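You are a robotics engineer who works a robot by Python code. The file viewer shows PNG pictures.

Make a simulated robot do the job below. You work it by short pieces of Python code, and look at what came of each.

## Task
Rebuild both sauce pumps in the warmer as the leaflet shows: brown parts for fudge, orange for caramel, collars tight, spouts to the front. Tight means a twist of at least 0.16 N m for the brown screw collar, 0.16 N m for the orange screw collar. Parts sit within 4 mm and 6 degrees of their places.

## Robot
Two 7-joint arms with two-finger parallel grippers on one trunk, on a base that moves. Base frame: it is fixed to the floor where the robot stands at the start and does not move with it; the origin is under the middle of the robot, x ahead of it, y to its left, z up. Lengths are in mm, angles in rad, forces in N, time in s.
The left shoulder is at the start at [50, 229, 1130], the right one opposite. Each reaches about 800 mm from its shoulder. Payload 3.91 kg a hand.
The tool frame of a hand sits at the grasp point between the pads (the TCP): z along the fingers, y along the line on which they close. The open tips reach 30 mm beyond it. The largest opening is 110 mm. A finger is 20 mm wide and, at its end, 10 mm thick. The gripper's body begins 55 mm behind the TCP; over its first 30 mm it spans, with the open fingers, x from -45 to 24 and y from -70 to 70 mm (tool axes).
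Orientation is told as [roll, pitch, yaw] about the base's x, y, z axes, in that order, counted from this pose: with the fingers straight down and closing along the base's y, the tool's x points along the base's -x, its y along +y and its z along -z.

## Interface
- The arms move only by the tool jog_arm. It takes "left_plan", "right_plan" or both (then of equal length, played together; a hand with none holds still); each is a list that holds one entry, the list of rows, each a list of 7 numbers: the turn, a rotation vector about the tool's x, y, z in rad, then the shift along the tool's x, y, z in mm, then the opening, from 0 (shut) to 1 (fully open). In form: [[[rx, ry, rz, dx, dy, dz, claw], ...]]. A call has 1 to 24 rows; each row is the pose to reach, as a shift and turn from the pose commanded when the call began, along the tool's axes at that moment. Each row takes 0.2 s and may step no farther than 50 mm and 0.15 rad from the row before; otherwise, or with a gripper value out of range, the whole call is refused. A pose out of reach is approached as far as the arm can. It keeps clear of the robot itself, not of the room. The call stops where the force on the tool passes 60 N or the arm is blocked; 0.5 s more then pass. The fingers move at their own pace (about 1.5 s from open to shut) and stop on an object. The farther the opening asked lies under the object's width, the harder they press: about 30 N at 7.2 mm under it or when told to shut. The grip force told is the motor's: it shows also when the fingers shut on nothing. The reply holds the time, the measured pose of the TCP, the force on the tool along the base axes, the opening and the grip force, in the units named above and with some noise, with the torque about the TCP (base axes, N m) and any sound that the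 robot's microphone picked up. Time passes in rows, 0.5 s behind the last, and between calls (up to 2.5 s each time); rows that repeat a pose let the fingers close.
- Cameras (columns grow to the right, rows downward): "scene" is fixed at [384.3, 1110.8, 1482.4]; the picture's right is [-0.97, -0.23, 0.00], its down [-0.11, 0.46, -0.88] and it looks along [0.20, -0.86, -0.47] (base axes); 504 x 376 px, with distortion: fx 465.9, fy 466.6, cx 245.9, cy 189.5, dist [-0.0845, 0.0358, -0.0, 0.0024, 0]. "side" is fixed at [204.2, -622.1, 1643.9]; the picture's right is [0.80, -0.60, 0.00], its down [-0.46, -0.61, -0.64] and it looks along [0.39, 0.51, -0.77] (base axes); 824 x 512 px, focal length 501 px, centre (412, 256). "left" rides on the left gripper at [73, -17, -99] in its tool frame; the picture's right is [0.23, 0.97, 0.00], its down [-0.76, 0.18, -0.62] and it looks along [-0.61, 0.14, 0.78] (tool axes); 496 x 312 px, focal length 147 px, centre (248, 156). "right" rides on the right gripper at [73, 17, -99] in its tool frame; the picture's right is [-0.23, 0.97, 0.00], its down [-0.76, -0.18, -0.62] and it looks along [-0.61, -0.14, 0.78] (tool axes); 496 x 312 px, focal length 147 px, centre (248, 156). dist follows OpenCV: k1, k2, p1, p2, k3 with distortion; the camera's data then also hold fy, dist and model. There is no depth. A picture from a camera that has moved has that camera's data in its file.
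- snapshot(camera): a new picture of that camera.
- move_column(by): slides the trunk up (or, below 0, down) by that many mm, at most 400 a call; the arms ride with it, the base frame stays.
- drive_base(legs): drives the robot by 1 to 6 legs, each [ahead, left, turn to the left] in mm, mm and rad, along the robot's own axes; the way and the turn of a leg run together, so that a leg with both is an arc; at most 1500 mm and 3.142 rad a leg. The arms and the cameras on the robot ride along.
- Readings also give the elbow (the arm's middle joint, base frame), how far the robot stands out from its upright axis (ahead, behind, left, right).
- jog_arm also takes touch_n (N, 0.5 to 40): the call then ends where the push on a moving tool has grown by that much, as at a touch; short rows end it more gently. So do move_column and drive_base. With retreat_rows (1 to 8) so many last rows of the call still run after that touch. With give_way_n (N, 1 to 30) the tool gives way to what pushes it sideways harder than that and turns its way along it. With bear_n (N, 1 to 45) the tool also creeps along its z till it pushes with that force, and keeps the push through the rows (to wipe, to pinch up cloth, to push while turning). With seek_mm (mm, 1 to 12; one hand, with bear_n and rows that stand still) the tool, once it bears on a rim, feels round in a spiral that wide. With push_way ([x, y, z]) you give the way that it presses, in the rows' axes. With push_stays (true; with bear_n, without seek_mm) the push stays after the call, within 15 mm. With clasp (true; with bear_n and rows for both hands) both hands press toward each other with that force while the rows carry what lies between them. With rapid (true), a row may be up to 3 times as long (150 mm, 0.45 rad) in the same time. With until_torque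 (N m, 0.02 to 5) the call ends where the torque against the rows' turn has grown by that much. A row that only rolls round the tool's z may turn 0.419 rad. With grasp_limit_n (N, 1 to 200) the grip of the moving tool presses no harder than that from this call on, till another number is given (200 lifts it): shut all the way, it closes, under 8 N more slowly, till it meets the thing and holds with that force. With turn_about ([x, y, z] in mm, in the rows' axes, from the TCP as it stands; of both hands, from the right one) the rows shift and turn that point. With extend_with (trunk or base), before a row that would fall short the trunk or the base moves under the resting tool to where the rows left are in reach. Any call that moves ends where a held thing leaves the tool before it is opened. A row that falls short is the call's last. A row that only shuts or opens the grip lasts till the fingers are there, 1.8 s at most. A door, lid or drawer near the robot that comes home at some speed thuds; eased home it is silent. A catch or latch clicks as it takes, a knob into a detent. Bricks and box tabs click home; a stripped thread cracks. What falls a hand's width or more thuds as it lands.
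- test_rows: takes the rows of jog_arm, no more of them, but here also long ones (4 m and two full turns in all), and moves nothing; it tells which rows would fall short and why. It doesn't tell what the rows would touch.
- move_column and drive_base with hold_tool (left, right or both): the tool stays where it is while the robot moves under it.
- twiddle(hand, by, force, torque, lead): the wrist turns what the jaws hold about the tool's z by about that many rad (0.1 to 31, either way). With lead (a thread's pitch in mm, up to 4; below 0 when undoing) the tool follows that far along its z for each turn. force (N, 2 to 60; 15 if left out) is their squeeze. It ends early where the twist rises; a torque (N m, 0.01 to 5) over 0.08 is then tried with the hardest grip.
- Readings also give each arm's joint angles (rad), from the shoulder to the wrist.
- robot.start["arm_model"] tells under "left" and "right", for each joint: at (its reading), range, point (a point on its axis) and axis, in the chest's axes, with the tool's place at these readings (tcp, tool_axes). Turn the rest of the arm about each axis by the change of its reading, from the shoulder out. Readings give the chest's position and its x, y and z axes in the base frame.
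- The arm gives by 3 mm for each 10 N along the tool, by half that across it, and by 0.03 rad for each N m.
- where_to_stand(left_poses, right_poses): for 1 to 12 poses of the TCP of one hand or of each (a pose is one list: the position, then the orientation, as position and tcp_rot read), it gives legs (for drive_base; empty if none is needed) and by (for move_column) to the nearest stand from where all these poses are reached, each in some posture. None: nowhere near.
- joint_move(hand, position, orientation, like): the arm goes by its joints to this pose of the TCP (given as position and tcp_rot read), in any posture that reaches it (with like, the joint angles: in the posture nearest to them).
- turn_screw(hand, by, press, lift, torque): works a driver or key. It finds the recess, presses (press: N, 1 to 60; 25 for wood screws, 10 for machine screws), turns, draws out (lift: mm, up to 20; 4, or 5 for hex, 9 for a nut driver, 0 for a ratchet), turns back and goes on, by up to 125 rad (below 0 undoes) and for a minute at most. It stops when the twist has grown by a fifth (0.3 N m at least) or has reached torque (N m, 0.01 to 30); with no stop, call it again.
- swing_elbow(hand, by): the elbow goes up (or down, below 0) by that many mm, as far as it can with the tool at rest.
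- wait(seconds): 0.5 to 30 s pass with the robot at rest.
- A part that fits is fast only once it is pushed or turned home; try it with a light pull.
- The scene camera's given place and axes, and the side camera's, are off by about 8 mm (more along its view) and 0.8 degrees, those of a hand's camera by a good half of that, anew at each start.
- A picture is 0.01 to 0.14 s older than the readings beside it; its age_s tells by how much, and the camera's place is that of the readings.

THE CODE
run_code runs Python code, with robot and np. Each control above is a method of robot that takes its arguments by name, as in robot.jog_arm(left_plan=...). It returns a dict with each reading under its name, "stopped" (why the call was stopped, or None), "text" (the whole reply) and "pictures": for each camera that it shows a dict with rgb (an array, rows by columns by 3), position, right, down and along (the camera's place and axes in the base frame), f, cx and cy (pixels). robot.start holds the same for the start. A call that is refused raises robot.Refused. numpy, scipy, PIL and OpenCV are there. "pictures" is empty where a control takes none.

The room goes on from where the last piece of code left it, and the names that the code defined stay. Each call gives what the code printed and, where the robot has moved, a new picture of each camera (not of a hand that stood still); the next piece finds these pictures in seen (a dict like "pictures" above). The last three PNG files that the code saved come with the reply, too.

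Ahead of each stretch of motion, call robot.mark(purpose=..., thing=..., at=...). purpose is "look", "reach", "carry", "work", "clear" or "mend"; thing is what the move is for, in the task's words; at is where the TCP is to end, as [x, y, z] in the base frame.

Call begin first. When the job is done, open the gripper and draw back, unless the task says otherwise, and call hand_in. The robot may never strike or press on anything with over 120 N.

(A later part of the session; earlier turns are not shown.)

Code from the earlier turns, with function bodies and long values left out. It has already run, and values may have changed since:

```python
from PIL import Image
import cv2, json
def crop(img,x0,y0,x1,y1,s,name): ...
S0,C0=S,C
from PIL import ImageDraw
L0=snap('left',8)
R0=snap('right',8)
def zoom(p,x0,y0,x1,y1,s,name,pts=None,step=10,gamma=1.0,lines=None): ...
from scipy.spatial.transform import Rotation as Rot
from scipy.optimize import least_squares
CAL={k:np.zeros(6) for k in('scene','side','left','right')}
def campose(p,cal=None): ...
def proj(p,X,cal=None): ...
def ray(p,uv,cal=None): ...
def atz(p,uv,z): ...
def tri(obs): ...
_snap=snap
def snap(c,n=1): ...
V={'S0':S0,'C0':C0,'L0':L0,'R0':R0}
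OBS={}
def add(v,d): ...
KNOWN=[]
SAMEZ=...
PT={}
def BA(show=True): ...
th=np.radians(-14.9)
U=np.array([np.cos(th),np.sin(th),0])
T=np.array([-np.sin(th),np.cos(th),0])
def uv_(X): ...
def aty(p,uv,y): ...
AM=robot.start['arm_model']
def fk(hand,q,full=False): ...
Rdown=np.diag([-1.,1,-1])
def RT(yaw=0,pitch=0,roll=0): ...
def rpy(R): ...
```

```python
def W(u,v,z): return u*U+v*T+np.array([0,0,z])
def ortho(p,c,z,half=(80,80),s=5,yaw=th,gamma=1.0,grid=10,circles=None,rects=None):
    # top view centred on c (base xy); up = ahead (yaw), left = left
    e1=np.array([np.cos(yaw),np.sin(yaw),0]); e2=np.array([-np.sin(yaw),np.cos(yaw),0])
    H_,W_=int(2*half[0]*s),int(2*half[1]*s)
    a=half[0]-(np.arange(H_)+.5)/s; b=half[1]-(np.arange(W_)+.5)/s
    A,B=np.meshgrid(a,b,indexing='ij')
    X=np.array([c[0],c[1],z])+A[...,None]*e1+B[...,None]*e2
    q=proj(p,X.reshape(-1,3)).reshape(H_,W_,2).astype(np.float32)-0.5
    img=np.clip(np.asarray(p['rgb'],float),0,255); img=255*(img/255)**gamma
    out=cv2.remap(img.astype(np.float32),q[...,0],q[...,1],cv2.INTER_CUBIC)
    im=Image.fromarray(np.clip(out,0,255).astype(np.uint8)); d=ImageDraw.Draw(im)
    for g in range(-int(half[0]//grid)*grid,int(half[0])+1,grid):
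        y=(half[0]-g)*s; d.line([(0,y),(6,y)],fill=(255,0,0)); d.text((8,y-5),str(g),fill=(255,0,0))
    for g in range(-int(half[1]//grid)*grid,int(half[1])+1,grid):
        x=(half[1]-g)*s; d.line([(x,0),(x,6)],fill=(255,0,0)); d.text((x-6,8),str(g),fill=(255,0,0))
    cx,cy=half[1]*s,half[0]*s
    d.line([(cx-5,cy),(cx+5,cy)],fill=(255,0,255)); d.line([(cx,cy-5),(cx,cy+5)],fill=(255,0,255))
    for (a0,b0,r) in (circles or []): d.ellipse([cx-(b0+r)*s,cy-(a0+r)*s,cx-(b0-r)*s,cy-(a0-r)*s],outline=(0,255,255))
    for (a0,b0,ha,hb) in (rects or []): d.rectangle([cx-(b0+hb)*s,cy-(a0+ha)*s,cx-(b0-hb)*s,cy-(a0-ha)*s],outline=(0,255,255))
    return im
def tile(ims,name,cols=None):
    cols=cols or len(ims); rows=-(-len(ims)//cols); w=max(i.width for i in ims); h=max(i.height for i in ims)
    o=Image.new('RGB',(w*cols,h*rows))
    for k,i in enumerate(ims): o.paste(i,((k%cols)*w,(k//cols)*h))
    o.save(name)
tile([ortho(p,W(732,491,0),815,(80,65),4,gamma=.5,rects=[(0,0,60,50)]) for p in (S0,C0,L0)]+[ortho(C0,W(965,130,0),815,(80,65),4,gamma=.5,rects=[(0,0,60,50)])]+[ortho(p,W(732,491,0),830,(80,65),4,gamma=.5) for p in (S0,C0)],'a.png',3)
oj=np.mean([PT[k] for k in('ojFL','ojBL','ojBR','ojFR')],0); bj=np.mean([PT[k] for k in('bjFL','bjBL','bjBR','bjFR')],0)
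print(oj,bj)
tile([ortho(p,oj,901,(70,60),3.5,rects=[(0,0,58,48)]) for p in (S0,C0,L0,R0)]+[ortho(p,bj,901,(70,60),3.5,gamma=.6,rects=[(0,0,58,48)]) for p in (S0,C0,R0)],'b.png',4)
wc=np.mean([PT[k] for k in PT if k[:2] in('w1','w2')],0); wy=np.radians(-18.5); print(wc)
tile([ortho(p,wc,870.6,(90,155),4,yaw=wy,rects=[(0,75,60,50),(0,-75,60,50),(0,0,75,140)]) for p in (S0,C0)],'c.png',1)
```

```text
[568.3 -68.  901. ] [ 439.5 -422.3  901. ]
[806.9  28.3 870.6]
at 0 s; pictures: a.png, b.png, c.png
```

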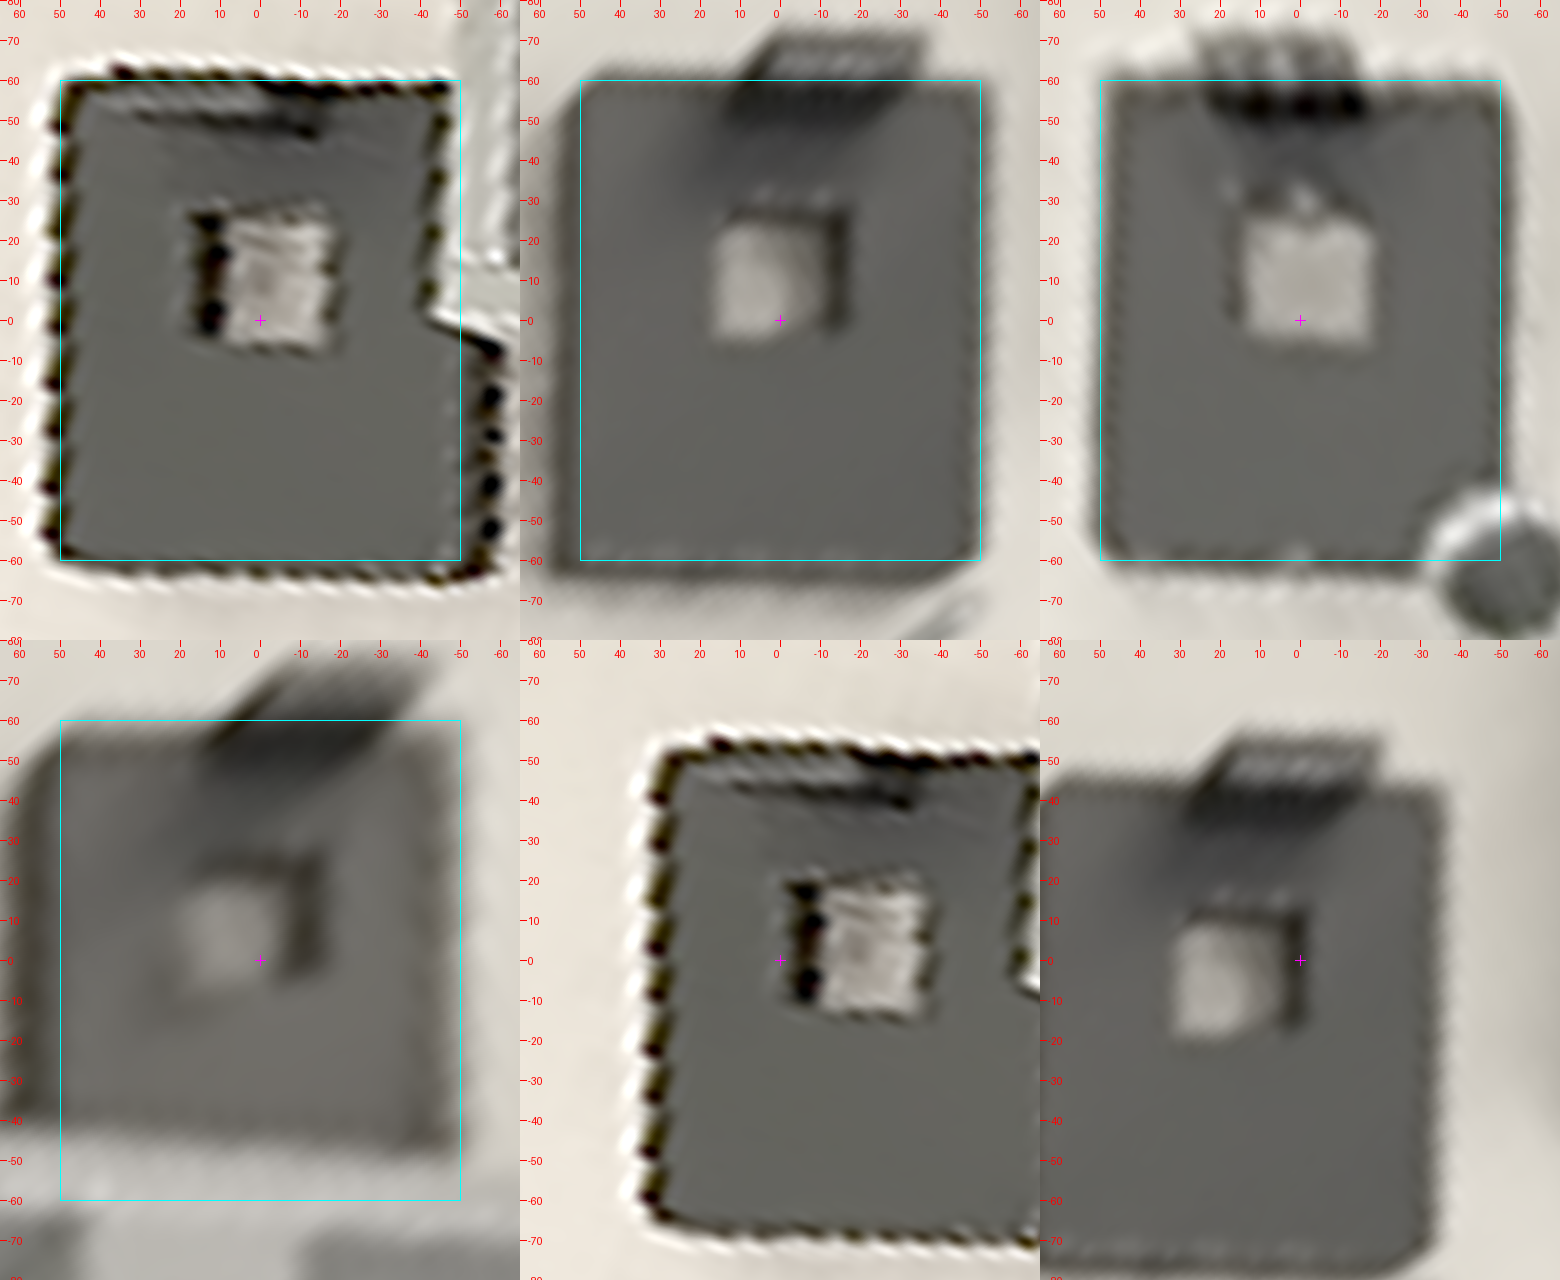

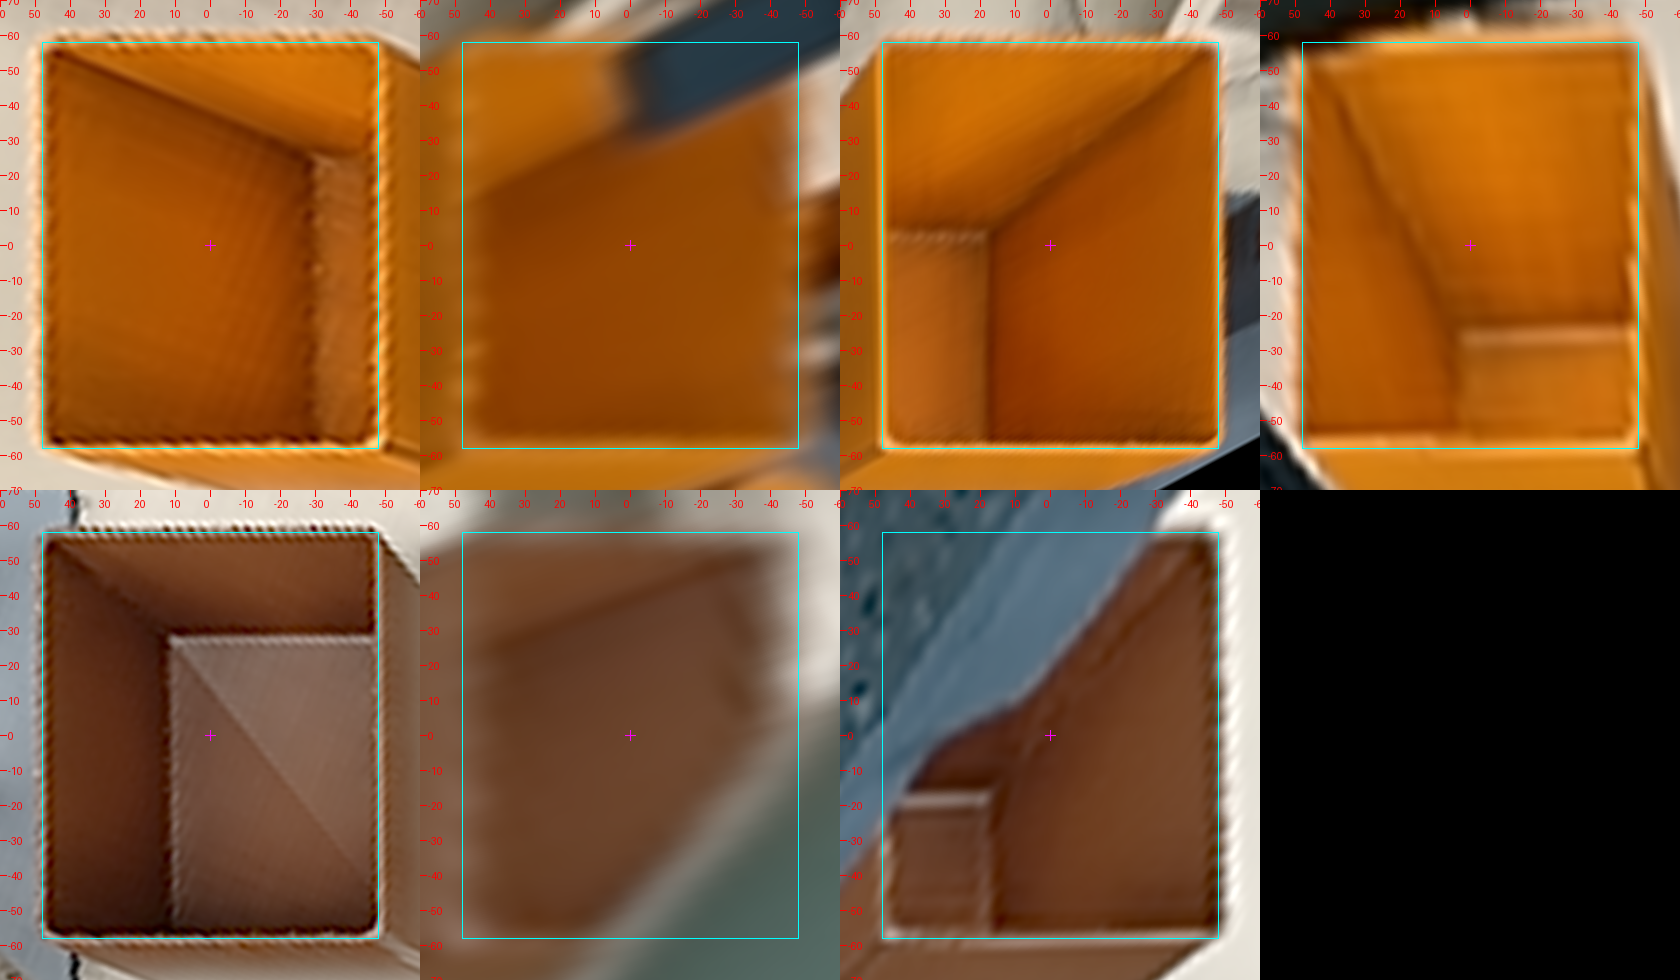

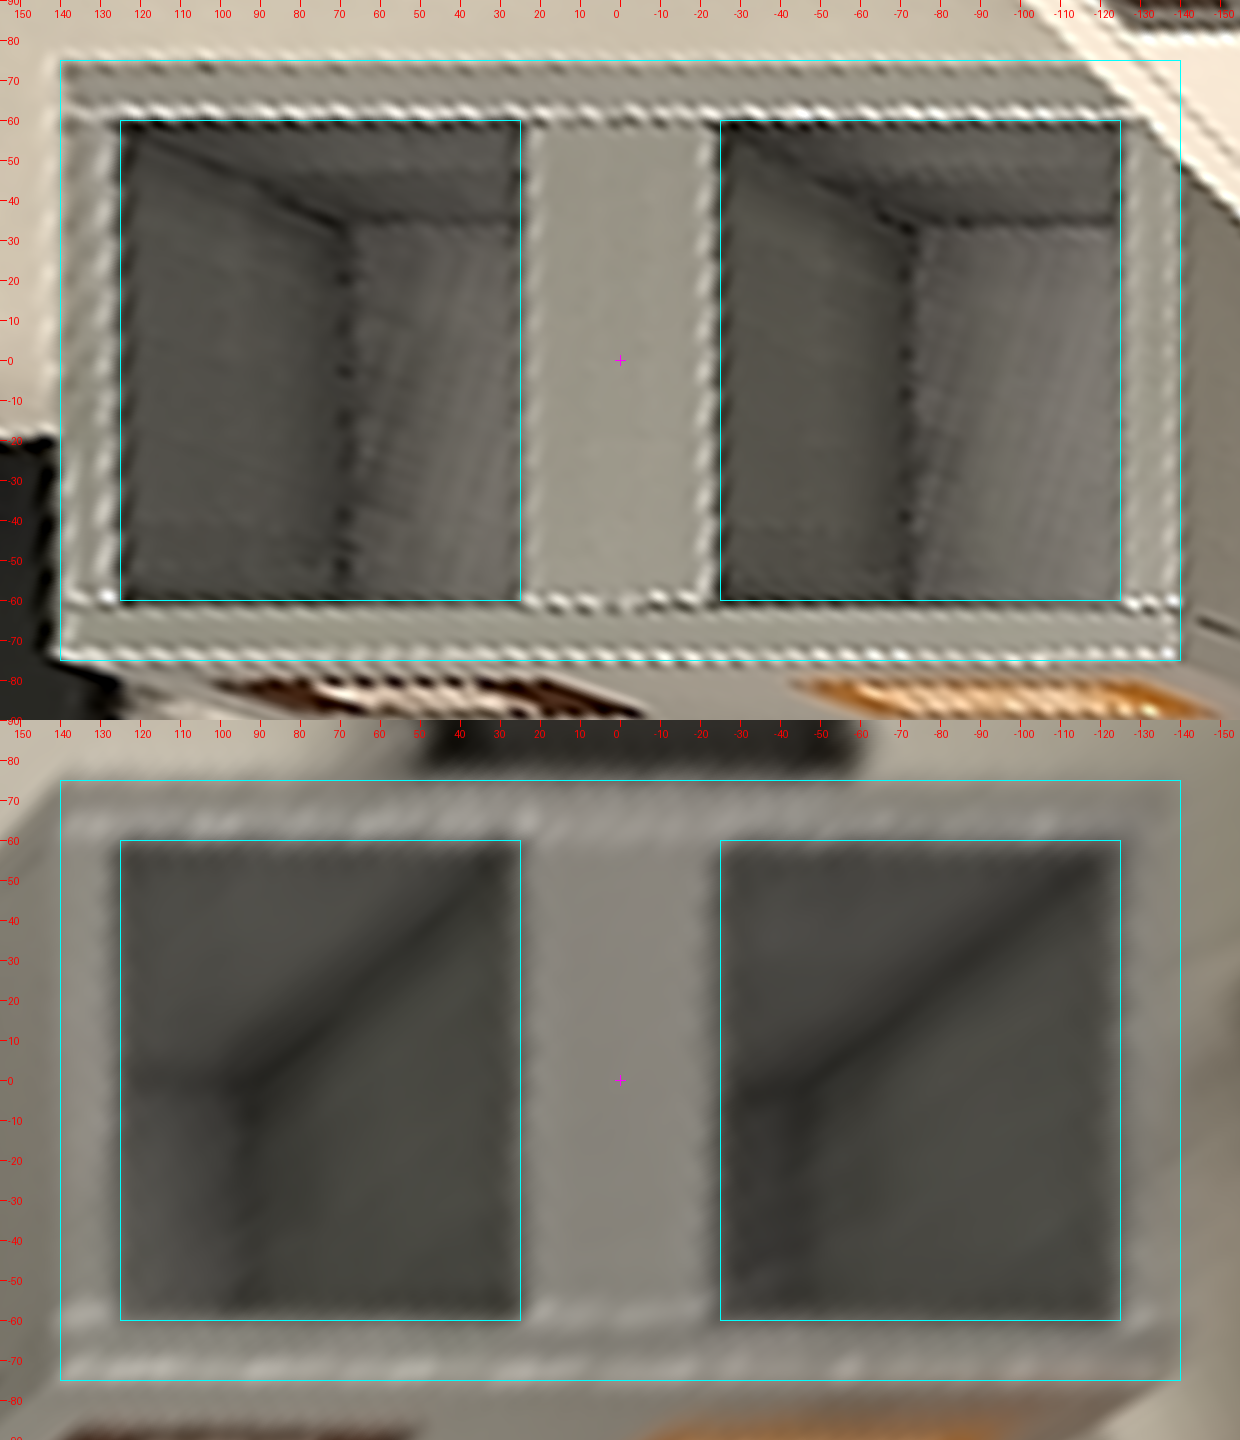

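```python
def pose(r,h): 
    a=r[h+'_tcp_rot']; return np.array(r[h+'_position'],float), Rot.from_euler('xyz',a).as_matrix()@Rdown
def fingers(r,h):
    p,R=pose(r,h); w=r[h+'_gripper_width']/2; out=[]
    for s in(1,-1):
        c=[(10,s*w,30),(-10,s*w,30),(-10,s*(w+10),30),(10,s*(w+10),30),(10,s*w,30)]
        out.append([p+R@np.array(x) for x in c])
        for x in c[:4]: out.append([p+R@np.array(x),p+R@(np.array(x)-[0,0,30])])
    return out
def ov(p,lines): return [proj(p,np.array(l)) for l in lines]
r0=robot.start
fl=fingers(r0,'left'); fr=fingers(r0,'right')
a=zoom(S0,275,70,335,135,10,'a.png',lines=ov(S0,fl)); b=zoom(C0,250,125,300,185,10,'a.png',lines=ov(C0,fl),gamma=.6); c=zoom(C0,360,70,410,125,10,'a.png',lines=ov(C0,fr),gamma=.6); d=zoom(S0,270,250,320,305,10,'a.png',lines=ov(S0,fr))
tile([a,b,c,d],'a.png',2)
tile([zoom(L0,155,100,205,160,12,'b.png',lines=ov(L0,fl),gamma=.6),zoom(L0,290,125,340,185,12,'b.png',lines=ov(L0,fl),gamma=.6),zoom(R0,160,125,210,185,12,'b.png',lines=ov(R0,fr),gamma=.6),zoom(R0,292,100,342,160,12,'b.png',lines=ov(R0,fr),gamma=.6)],'b.png',2)
for p,h in((L0,'left'),(R0,'right')):
    pp,R=pose(r0,h); print(R.T@(p['position']-pp), np.round(R.T@np.array([p['right'],p['down'],p['along']]).T*1000))
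```

```text
[ 73.7 -16.3 -99. ] [[ 227. -760. -609.]
 [ 974.  176.  144.]
 [  -2. -625.  780.]]
[ 72.   18.4 -99.1] [[-227. -761. -608.]
 [ 974. -178. -141.]
 [  -0. -624.  782.]]
at 0 s; pictures: a.png, b.png
```

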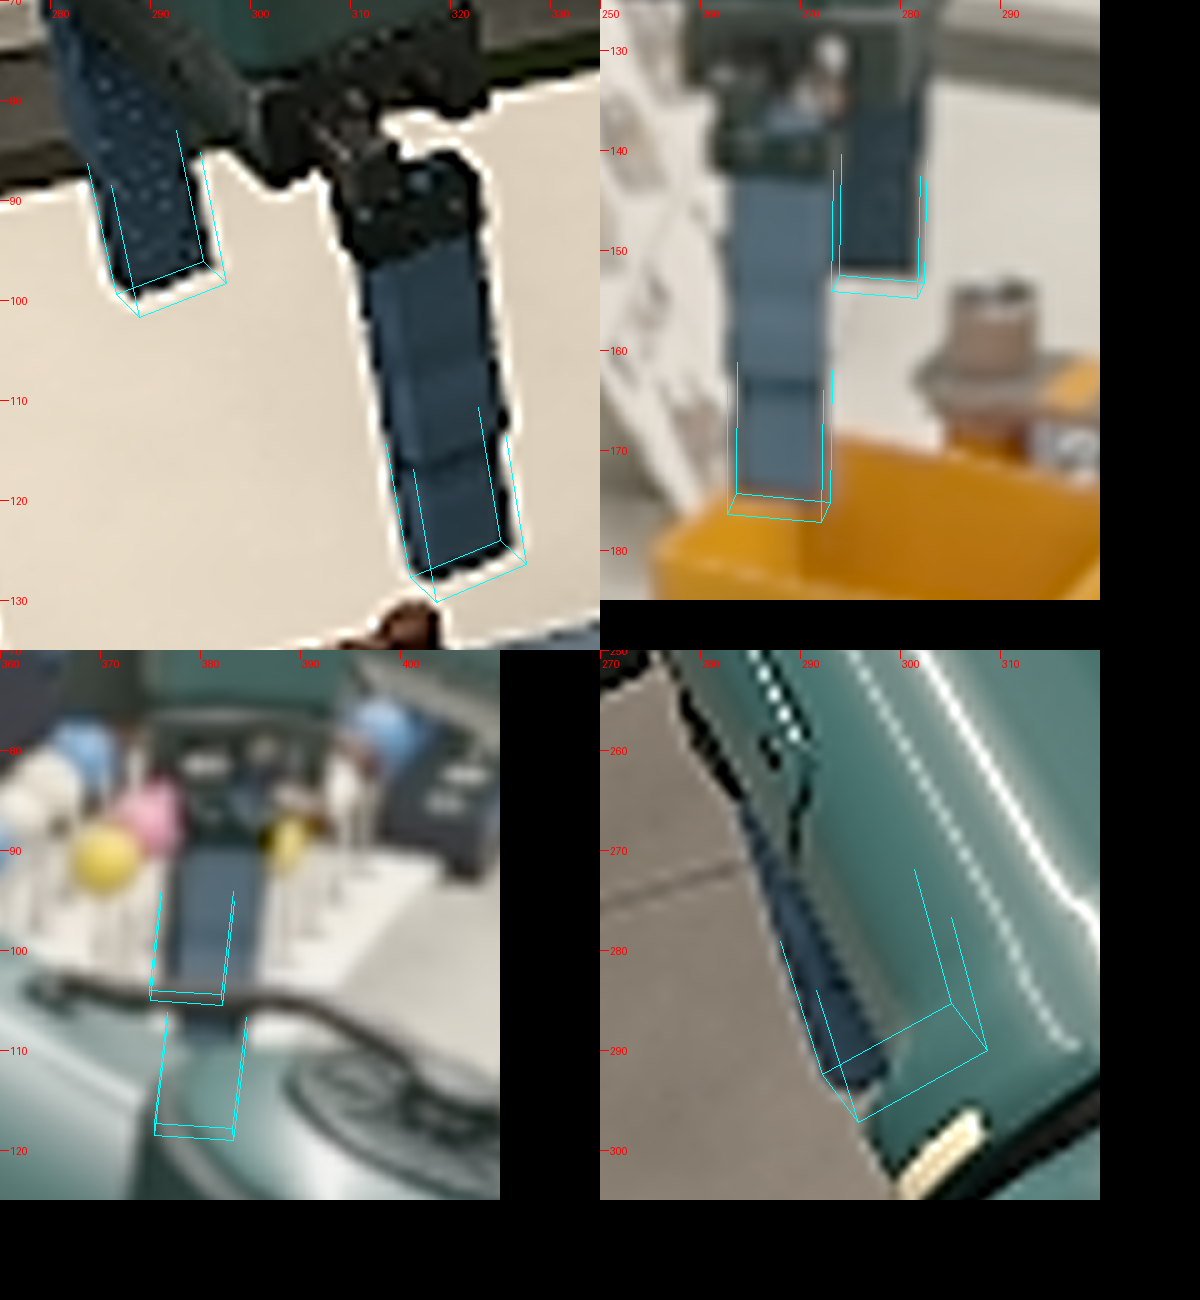

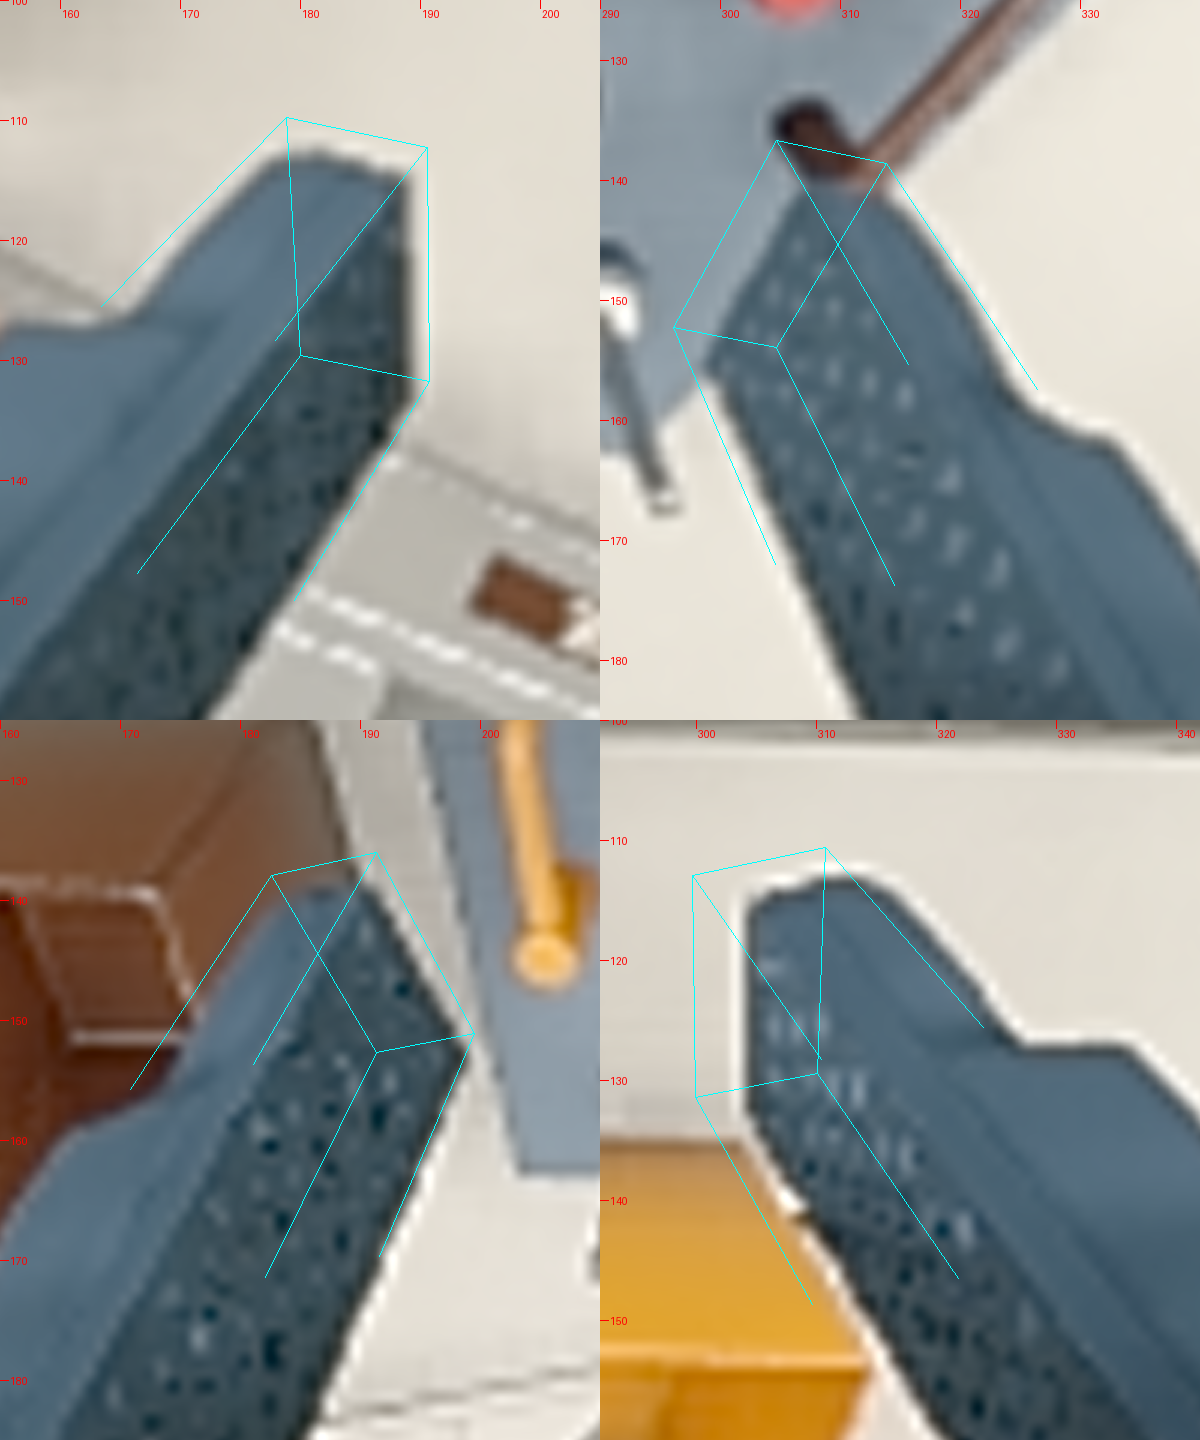

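```python
for i in range(3):
    r=robot.snapshot(camera='right'); p=r['pictures']['right']; print([k for k in r], p['position'],p['right']*1000,p['down']*1000)
print(r['text'])
for h in('left','right'):
    print(np.array(AM[h]['tcp'])+r0['chest position'], r0[h+'_position'])
print(robot.test_rows(right_plan=[[[0,0,0,0,0,10,1]]]))
for uu in (780,850,900,950):
    X=W(uu,130,840); print(uu,robot.where_to_stand(right_poses=[[*X,0,0,th]])['text'])
```

```text
['stopped', 'text', 'taken', 'pictures'] [ 246.  -132.4 1217.1] [226.9 973.9   1.1] [ 761.8 -178.2  622.9]
['stopped', 'text', 'taken', 'pictures'] [ 246.  -132.4 1217.1] [226.9 973.9   1.1] [ 761.8 -178.2  622.9]
['stopped', 'text', 'taken', 'pictures'] [ 246.  -132.4 1217.1] [226.9 973.9   1.1] [ 761.8 -178.2  622.9]
taken
[ 547.   191.1 1089.8] [546.7, 190.3, 1089.3]
[ 318.  -150.  1118.6] [317.9, -150.7, 1117.9]
{'stopped': None, 'text': 'every row is in reach', 'every row is in reach': '', 'pictures': {}}
780 legs: [[225.0, 0.0, 0.0], [0.0, 0.0, 0.262]]
by: 0.0
850 legs: [[225.0, 75.0, 0.0], [0.0, 0.0, 0.524]]
by: 0.0
900 legs: [[225.0, 75.0, 0.0], [0.0, 0.0, 1.047]]
by: 0.0
950 legs: [[225.0, 75.0, 0.0], [0.0, 0.0, 1.047]]
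by: -100.0
at 0 s; pictures: scene, side
```

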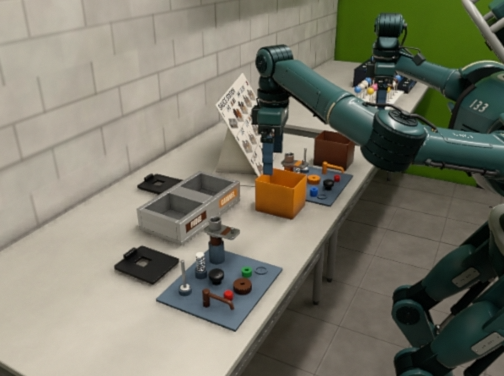

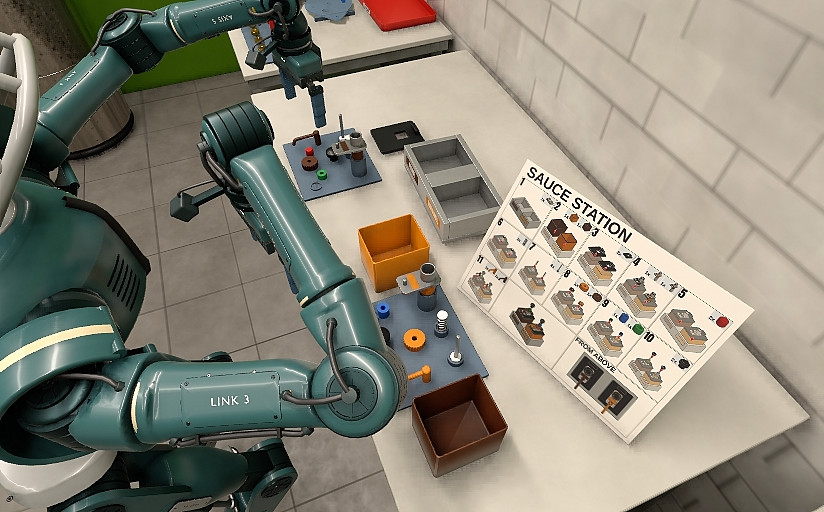

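```python
def _orth(R): u,_,vt=np.linalg.svd(R); return u@vt
MR={};MT={}
_a=np.arcsin(0.2271); _e=np.arctan2(0.6237,0.7817)
for h,s in(('left',1),('right',-1)):
    rt=np.array([s*np.sin(_a),np.cos(_a),0]); hz=np.array([-np.cos(_a),s*np.sin(_a),0]); zz=np.array([0,0,1.])
    MR[h]=np.array([rt,hz*np.cos(_e)-zz*np.sin(_e),hz*np.sin(_e)+zz*np.cos(_e)]).T; MT[h]=np.array([72.85,-s*17.1,-99.05])
def tcp_of(p):
    h=p['cam']; Rc=_orth(np.array([p['right'],p['down'],p['along']],float).T); R=Rc@MR[h].T
    return np.array(p['position'],float)-R@MT[h],R
def cur(h): return tcp_of(snap(h))
for h in('left','right'): p,R=cur(h); print(p,rpy(R)*1000)
FING=[('L0','L0',(1,-1),(189.0,114.8),.5),('L0','L0',(-1,-1),(189.2,132.7),.5),('L0','L0',(-1,1),(298.6,155.6),.5),('L0','L0',(1,1),(306.7,140.2),1.),
('R0','R0',(-1,-1),(198.9,152.5),.5),('R0','R0',(1,-1),(191.0,138.8),.7),('R0','R0',(1,1),(304.2,115.4),.5),('R0','R0',(-1,1),(304.2,132.8),.5),
('S0','L0',(1,1),(287.7,100.1),.6),('S0','L0',(-1,1),(296.5,97.2),.6),('C0','L0',(-1,-1),(273.8,151.8),.6),('C0','L0',(1,-1),(281.8,152.3),.6)]
FP=np.array([27.,9.5,55.])
def BA(show=True,only=None):
    global FP
    names=[k for k in OBS if len(OBS[k])>=2]; cams=list(CAL)
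    X0=np.array([tri([(V[v],uv) for v,uv in OBS[k].items()]) for k in names]); idx={k:i for i,k in enumerate(names)}
    byv={}
    for k in names:
        for v,uv in OBS[k].items(): byv.setdefault(v,[]).append((idx[k],uv[0],uv[1],uv[2] if len(uv)>2 else (1.5 if k[1]=='j' else 0.4)))
    byv={v:np.array(a) for v,a in byv.items()}
    FT={b:tcp_of(V[b]) for _,b,*_ in FING}
    def f(x):
        cal={c:x[6*i:6*i+6]*[1,1,1,.001,.001,.001] for i,c in enumerate(cams)}; X=x[27:].reshape(-1,3); r=[]; fp=x[24:27]
        for v,a in byv.items(): r.append(((proj(V[v],X[a[:,0].astype(int)],cal)-a[:,1:3])/a[:,3:4]).ravel())
        for v,Xk,uv,sg in KNOWN: r.append((proj(V[v],Xk,cal)[0]-uv)/sg)
        for v,b,(sx,sy),uv,sg in FING:
            p,R=FT[b]; r.append((proj(V[v],p+R@np.array([sx*fp[1],sy*fp[2],fp[0]]),cal)[0]-uv)/sg)
        r.append((fp-[29,9.5,55])/[3,1,1])
        for c in cams:
            s=1 if c in('scene','side') else .55
            r.append(cal[c]/(np.array([5,5,9,.009,.009,.009])*s))
        for g in SAMEZ:
            z=X[[idx[k] for k in g if k in idx],2]; r.append((z-z.mean())/0.5)
        return np.concatenate(r)
    x0=np.r_[np.concatenate([CAL[c]*[1,1,1,1000,1000,1000] for c in cams]),FP,X0.ravel()]
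    s=least_squares(f,x0,loss='soft_l1',f_scale=1.5)
    for i,c in enumerate(cams): CAL[c]=s.x[6*i:6*i+6]*[1,1,1,.001,.001,.001]; print(c,s.x[6*i:6*i+6])
    FP=s.x[24:27]; print('finger',FP)
    X=s.x[27:].reshape(-1,3)
    for k in names:
        PT[k]=X[idx[k]]
        if show and (only is None or any(v in OBS[k] for v in only)): print(k,PT[k],' '.join(f"{v}:{np.linalg.norm(proj(V[v],PT[k])[0]-uv[:2]):.1f}" for v,uv in OBS[k].items()))
    print('cost',s.cost,len(s.fun))
BA(False)
oj=np.mean([PT[k] for k in('ojFL','ojBL','ojBR','ojFR')],0); bj=np.mean([PT[k] for k in('bjFL','bjBL','bjBR','bjFR')],0); wc=np.mean([PT[k] for k in PT if k[:2] in('w1','w2')],0)
print(oj,bj,wc,PT['t1FL'])

CLAW={'left':1.0,'right':1.0}; LOG=[]
def path(start,wps,blend=40):
    # dense list of (p,R,claw) through waypoints with rounded corners
    Ps=[np.array(start[0],float)]+[np.array(w[0],float) for w in wps]; Rs=[start[1]]+[w[1] for w in wps]; Cs=[start[2]]+[w[2] for w in wps]
    rv=[np.zeros(3)]
    for R in Rs[1:]: rv.append(Rot.from_matrix(R@Rs[0].T).as_rotvec())
    Q=np.array([np.r_[p,r*330,c] for p,r,c in zip(Ps,rv,Cs)])
    ln=lambda d:max(np.linalg.norm(d[:3]),np.linalg.norm(d[3:6]),1e-6)
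    out=[Q[0]]
    for i in range(1,len(Q)-1):
        b=wps[i-1][3] if len(wps[i-1])>3 else blend
        l0,l1=ln(Q[i]-Q[i-1]),ln(Q[i+1]-Q[i])
        A=Q[i]+(Q[i-1]-Q[i])*min(b/l0,0.5 if i>1 else 0.9); B=Q[i]+(Q[i+1]-Q[i])*min(b/l1,0.5 if i<len(Q)-2 else 0.9)
        for t in np.linspace(0,1,15): out.append((1-t)**2*A+2*t*(1-t)*Q[i]+t*t*B)
    out.append(Q[-1]); out=np.array(out)
    s=np.r_[0,np.cumsum([ln(d) for d in np.diff(out,axis=0)])]
    return out,s
def timing(n):
    k=min(3,max(1,n//2)); v=np.array([min(1,(i+.7)/k,(n-i-.45)/k) for i in range(n)]); return np.cumsum(v)/v.sum(), v.max()/v.sum()
def nrows(L,vmax):
    for n in range(1,200):
        if timing(n)[1]*L<=vmax: return n
def rows(h,wps,vmax=44,n=None,start=None,blend=40):
    p0,R0_=start or cur(h); out,s=path((p0,R0_,CLAW[h]),wps,blend)
    n=n or nrows(s[-1],vmax); rs=[]
    for t in timing(n)[0]:
        q=np.array([np.interp(t*s[-1],s,out[:,j]) for j in range(7)])
        rs.append([*map(float,R0_.T@q[3:6]/330),*map(float,R0_.T@(q[:3]-p0)),float(np.clip(q[6],0,1))])
    return rs
def rep(r,hs=('left','right')):
    global last; last=r
    print('t',r.get('time'),'stopped:',r['stopped'])
    for h in hs:
        if h+'_position' not in r: continue
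        p,R=cur(h); LOG.append((h,p,R,pose(r,h)))
        print(h,'p',p,'read',r[h+'_position'],'rpy(deg)',np.round(np.degrees(rpy(R)),1).tolist(),'F',r[h+'_wrist_force'],'M',r[h+'_moment'],'w',r[h+'_gripper_width'],'g',r[h+'_gripper_force'],'\n   q',r.get(h+'_joint angles'),'elbow',r.get(h+'_elbow'))
    extra=[l for l in r['text'].split('\n') if not l.startswith(('left_','right_','time','trunk','stands','chest axes'))]
    print(' | '.join(extra))
def jog(plans,test=True,**kw):
    n=max(len(v) for v in plans.values())
    plans={h:v+[v[-1]]*(n-len(v)) for h,v in plans.items()}
    if test:
        t=robot.test_rows(**{h+'_plan':[v[:24]] for h,v in plans.items()})['text']
        if 'every row is in reach' not in t or 'short' in t: print('TEST:',t); raise RuntimeError('not in reach')
    r=robot.jog_arm(**{h+'_plan':[v] for h,v in plans.items()},**kw)
    for h,v in plans.items(): CLAW[h]=v[-1][6]
    rep(r,tuple(plans)); return r
def go(h,wps,vmax=44,hold=0,blend=40,**kw):
    rs=rows(h,wps,vmax,blend=blend); rs+=[rs[-1]]*hold; return jog({h:rs},**kw)
def test(h,wps,**kw):
    rs=rows(h,wps,**kw); print(len(rs),robot.test_rows(**{h+'_plan':[rs[:24]]})['text'])
def Z(p,z): return np.array([p[0],p[1],z],float)
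def mark(purpose,thing,at): robot.mark(purpose=purpose,thing=thing,at=[float(round(x,1)) for x in at])
test('right',[(Z(oj,1000),RT(th),1),(Z(oj,955),RT(th),1),(Z(oj,903),RT(th),1)])
```

```text
[ 546.   191.3 1089.4] [ 2.3 -0.6  0.2]
[ 318.8 -149.4 1118. ] [1.3 0.7 0.2]
scene [ 2.   4.3 -0.7 12.5 -7.5 10.1]
side [ 0.6 -0.8 -5.4 -6.5 -4.8  0.5]
left [-1.1 -1.2  5.1  1.6  1.7 -2.5]
right [ 0.8  0.2 -1.2 -0.5  2.4 -2.6]
finger [26.6  9.2 55.6]
cost 19.191728084576965 297
[569.2 -67.6 899.3] [ 441.  -422.9  899.3] [807.9  29.  868.9] [571.8 449.1 807. ]
12 every row is in reach
at 0 s; pictures: scene, side
```

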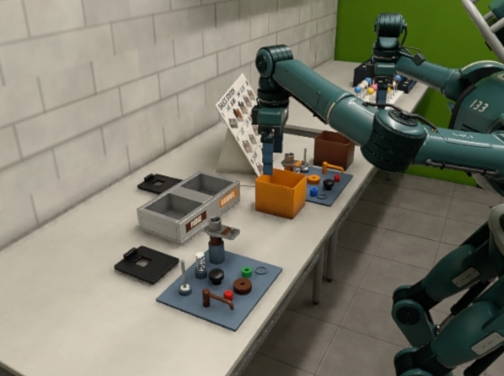

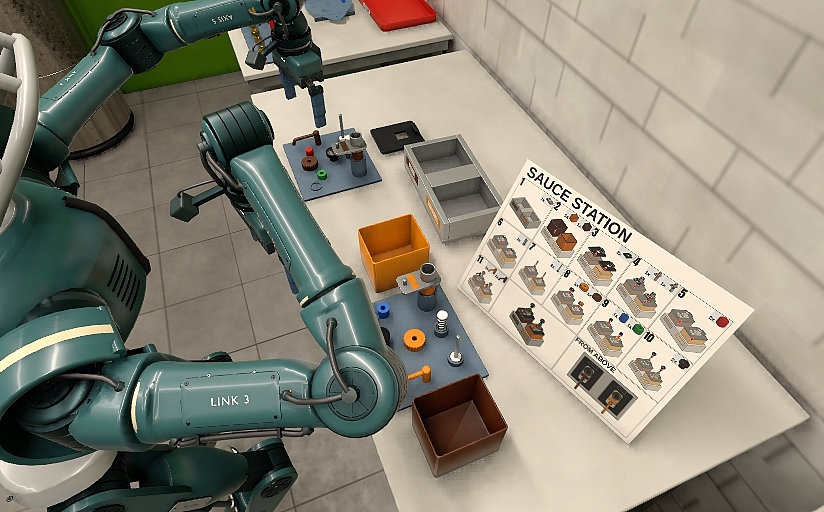

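```python
mark('reach','orange jar',Z(oj,903))
r=go('right',[(Z(oj,1010),RT(th),1),(Z(oj,950),RT(th),1)],blend=80)
R1=snap('right',6); S1=snap('side',4); C1=snap('scene',4); V.update(R1=R1,S1=S1,C1=C1)
zoom(R1,0,0,496,220,3.2,'a.png',step=20,pts=proj(R1,[PT[k] for k in PT]))
```

```text
t 2.7 stopped: None
right p [570.3 -69.2 949.8] read [570.3, -69.7, 949.8] rpy(deg) [-0.2, -0.2, -14.8] F [0.2, 0.8, 0.0] M [-0.03, -0.02, 0.03] w 110.0 g 0.1 
   q [1.597, 0.229, -1.581, 1.077, -1.55, 1.581, -2.035] elbow [355.9, -277.3, 1137.5]
right joints allow a turn about the tool's z of: [5.061, -0.873] | robot x, y, heading: [-1.6, 0.0, 0.001] | chest position: [-0.5, 0.6, 1129.2]
at 3 s; pictures: scene, right, side, a.png
```

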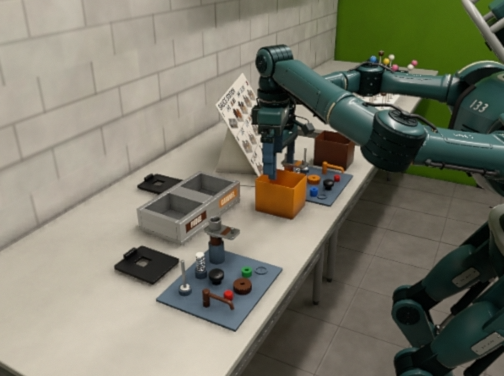

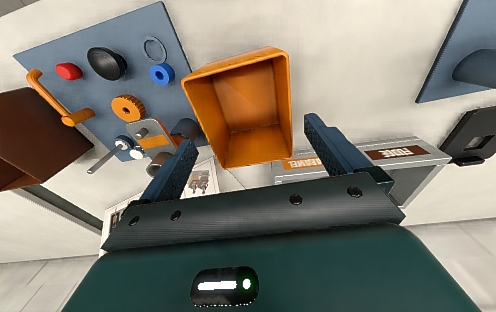

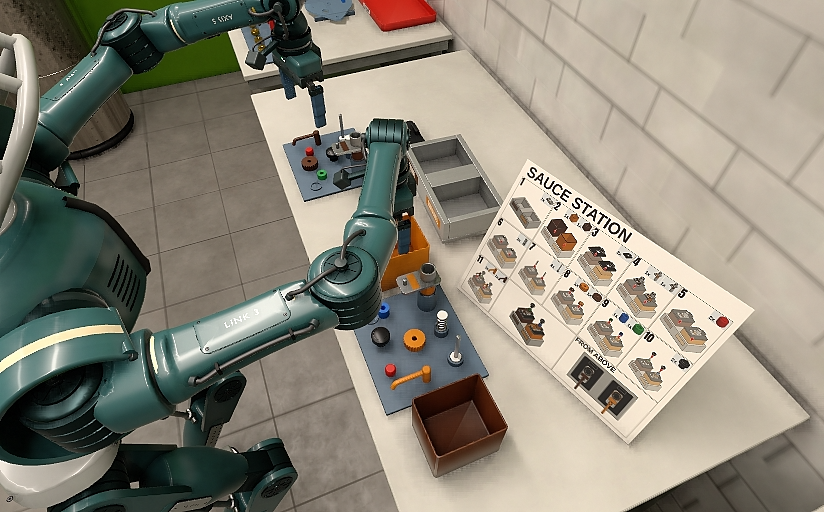

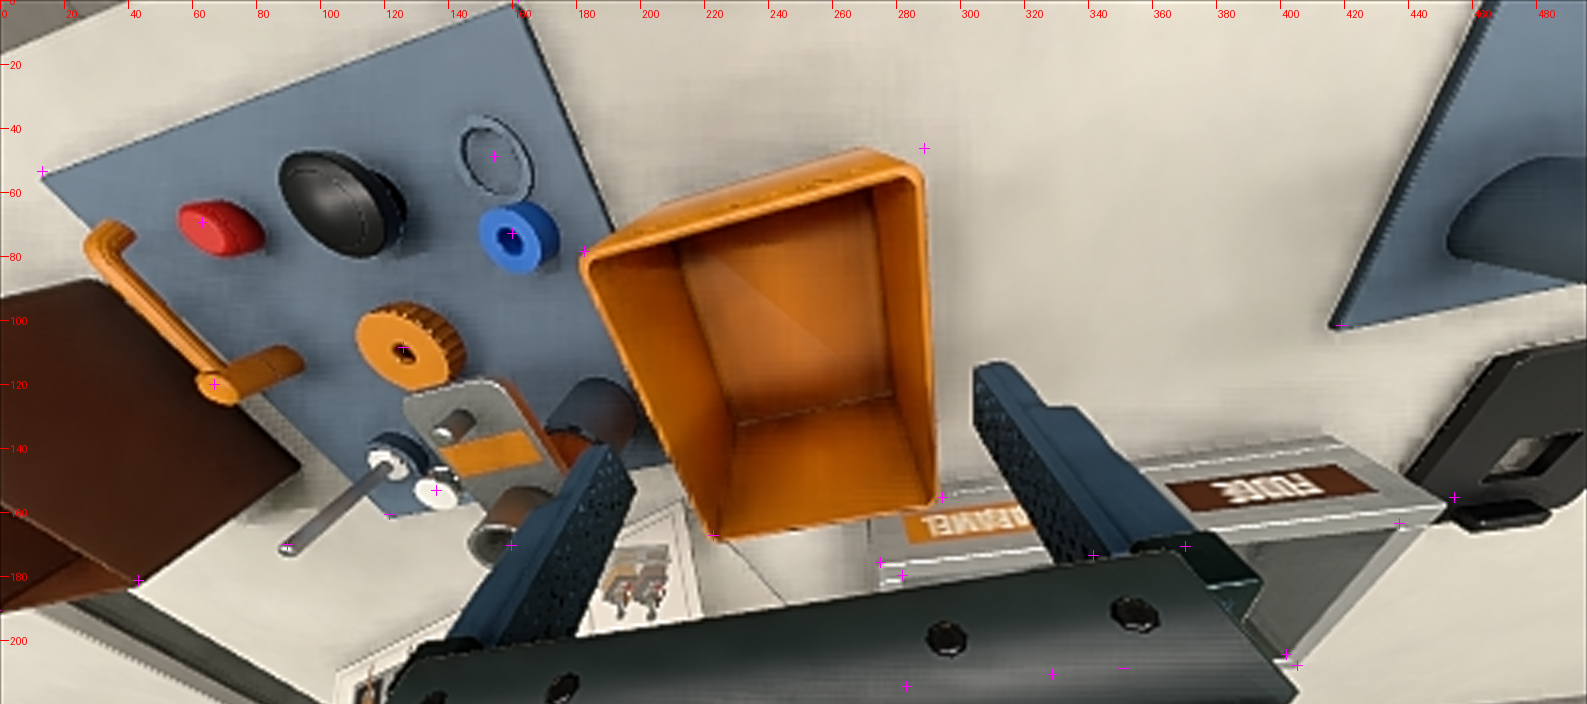

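```python
zoom(R1,5,0,195,180,8,'a.png')
zoom(R1,395,80,496,215,10,'b.png')
zoom(S1,345,250,500,425,8,'c.png')
```

```text
at 3 s; pictures: a.png, b.png, c.png
```

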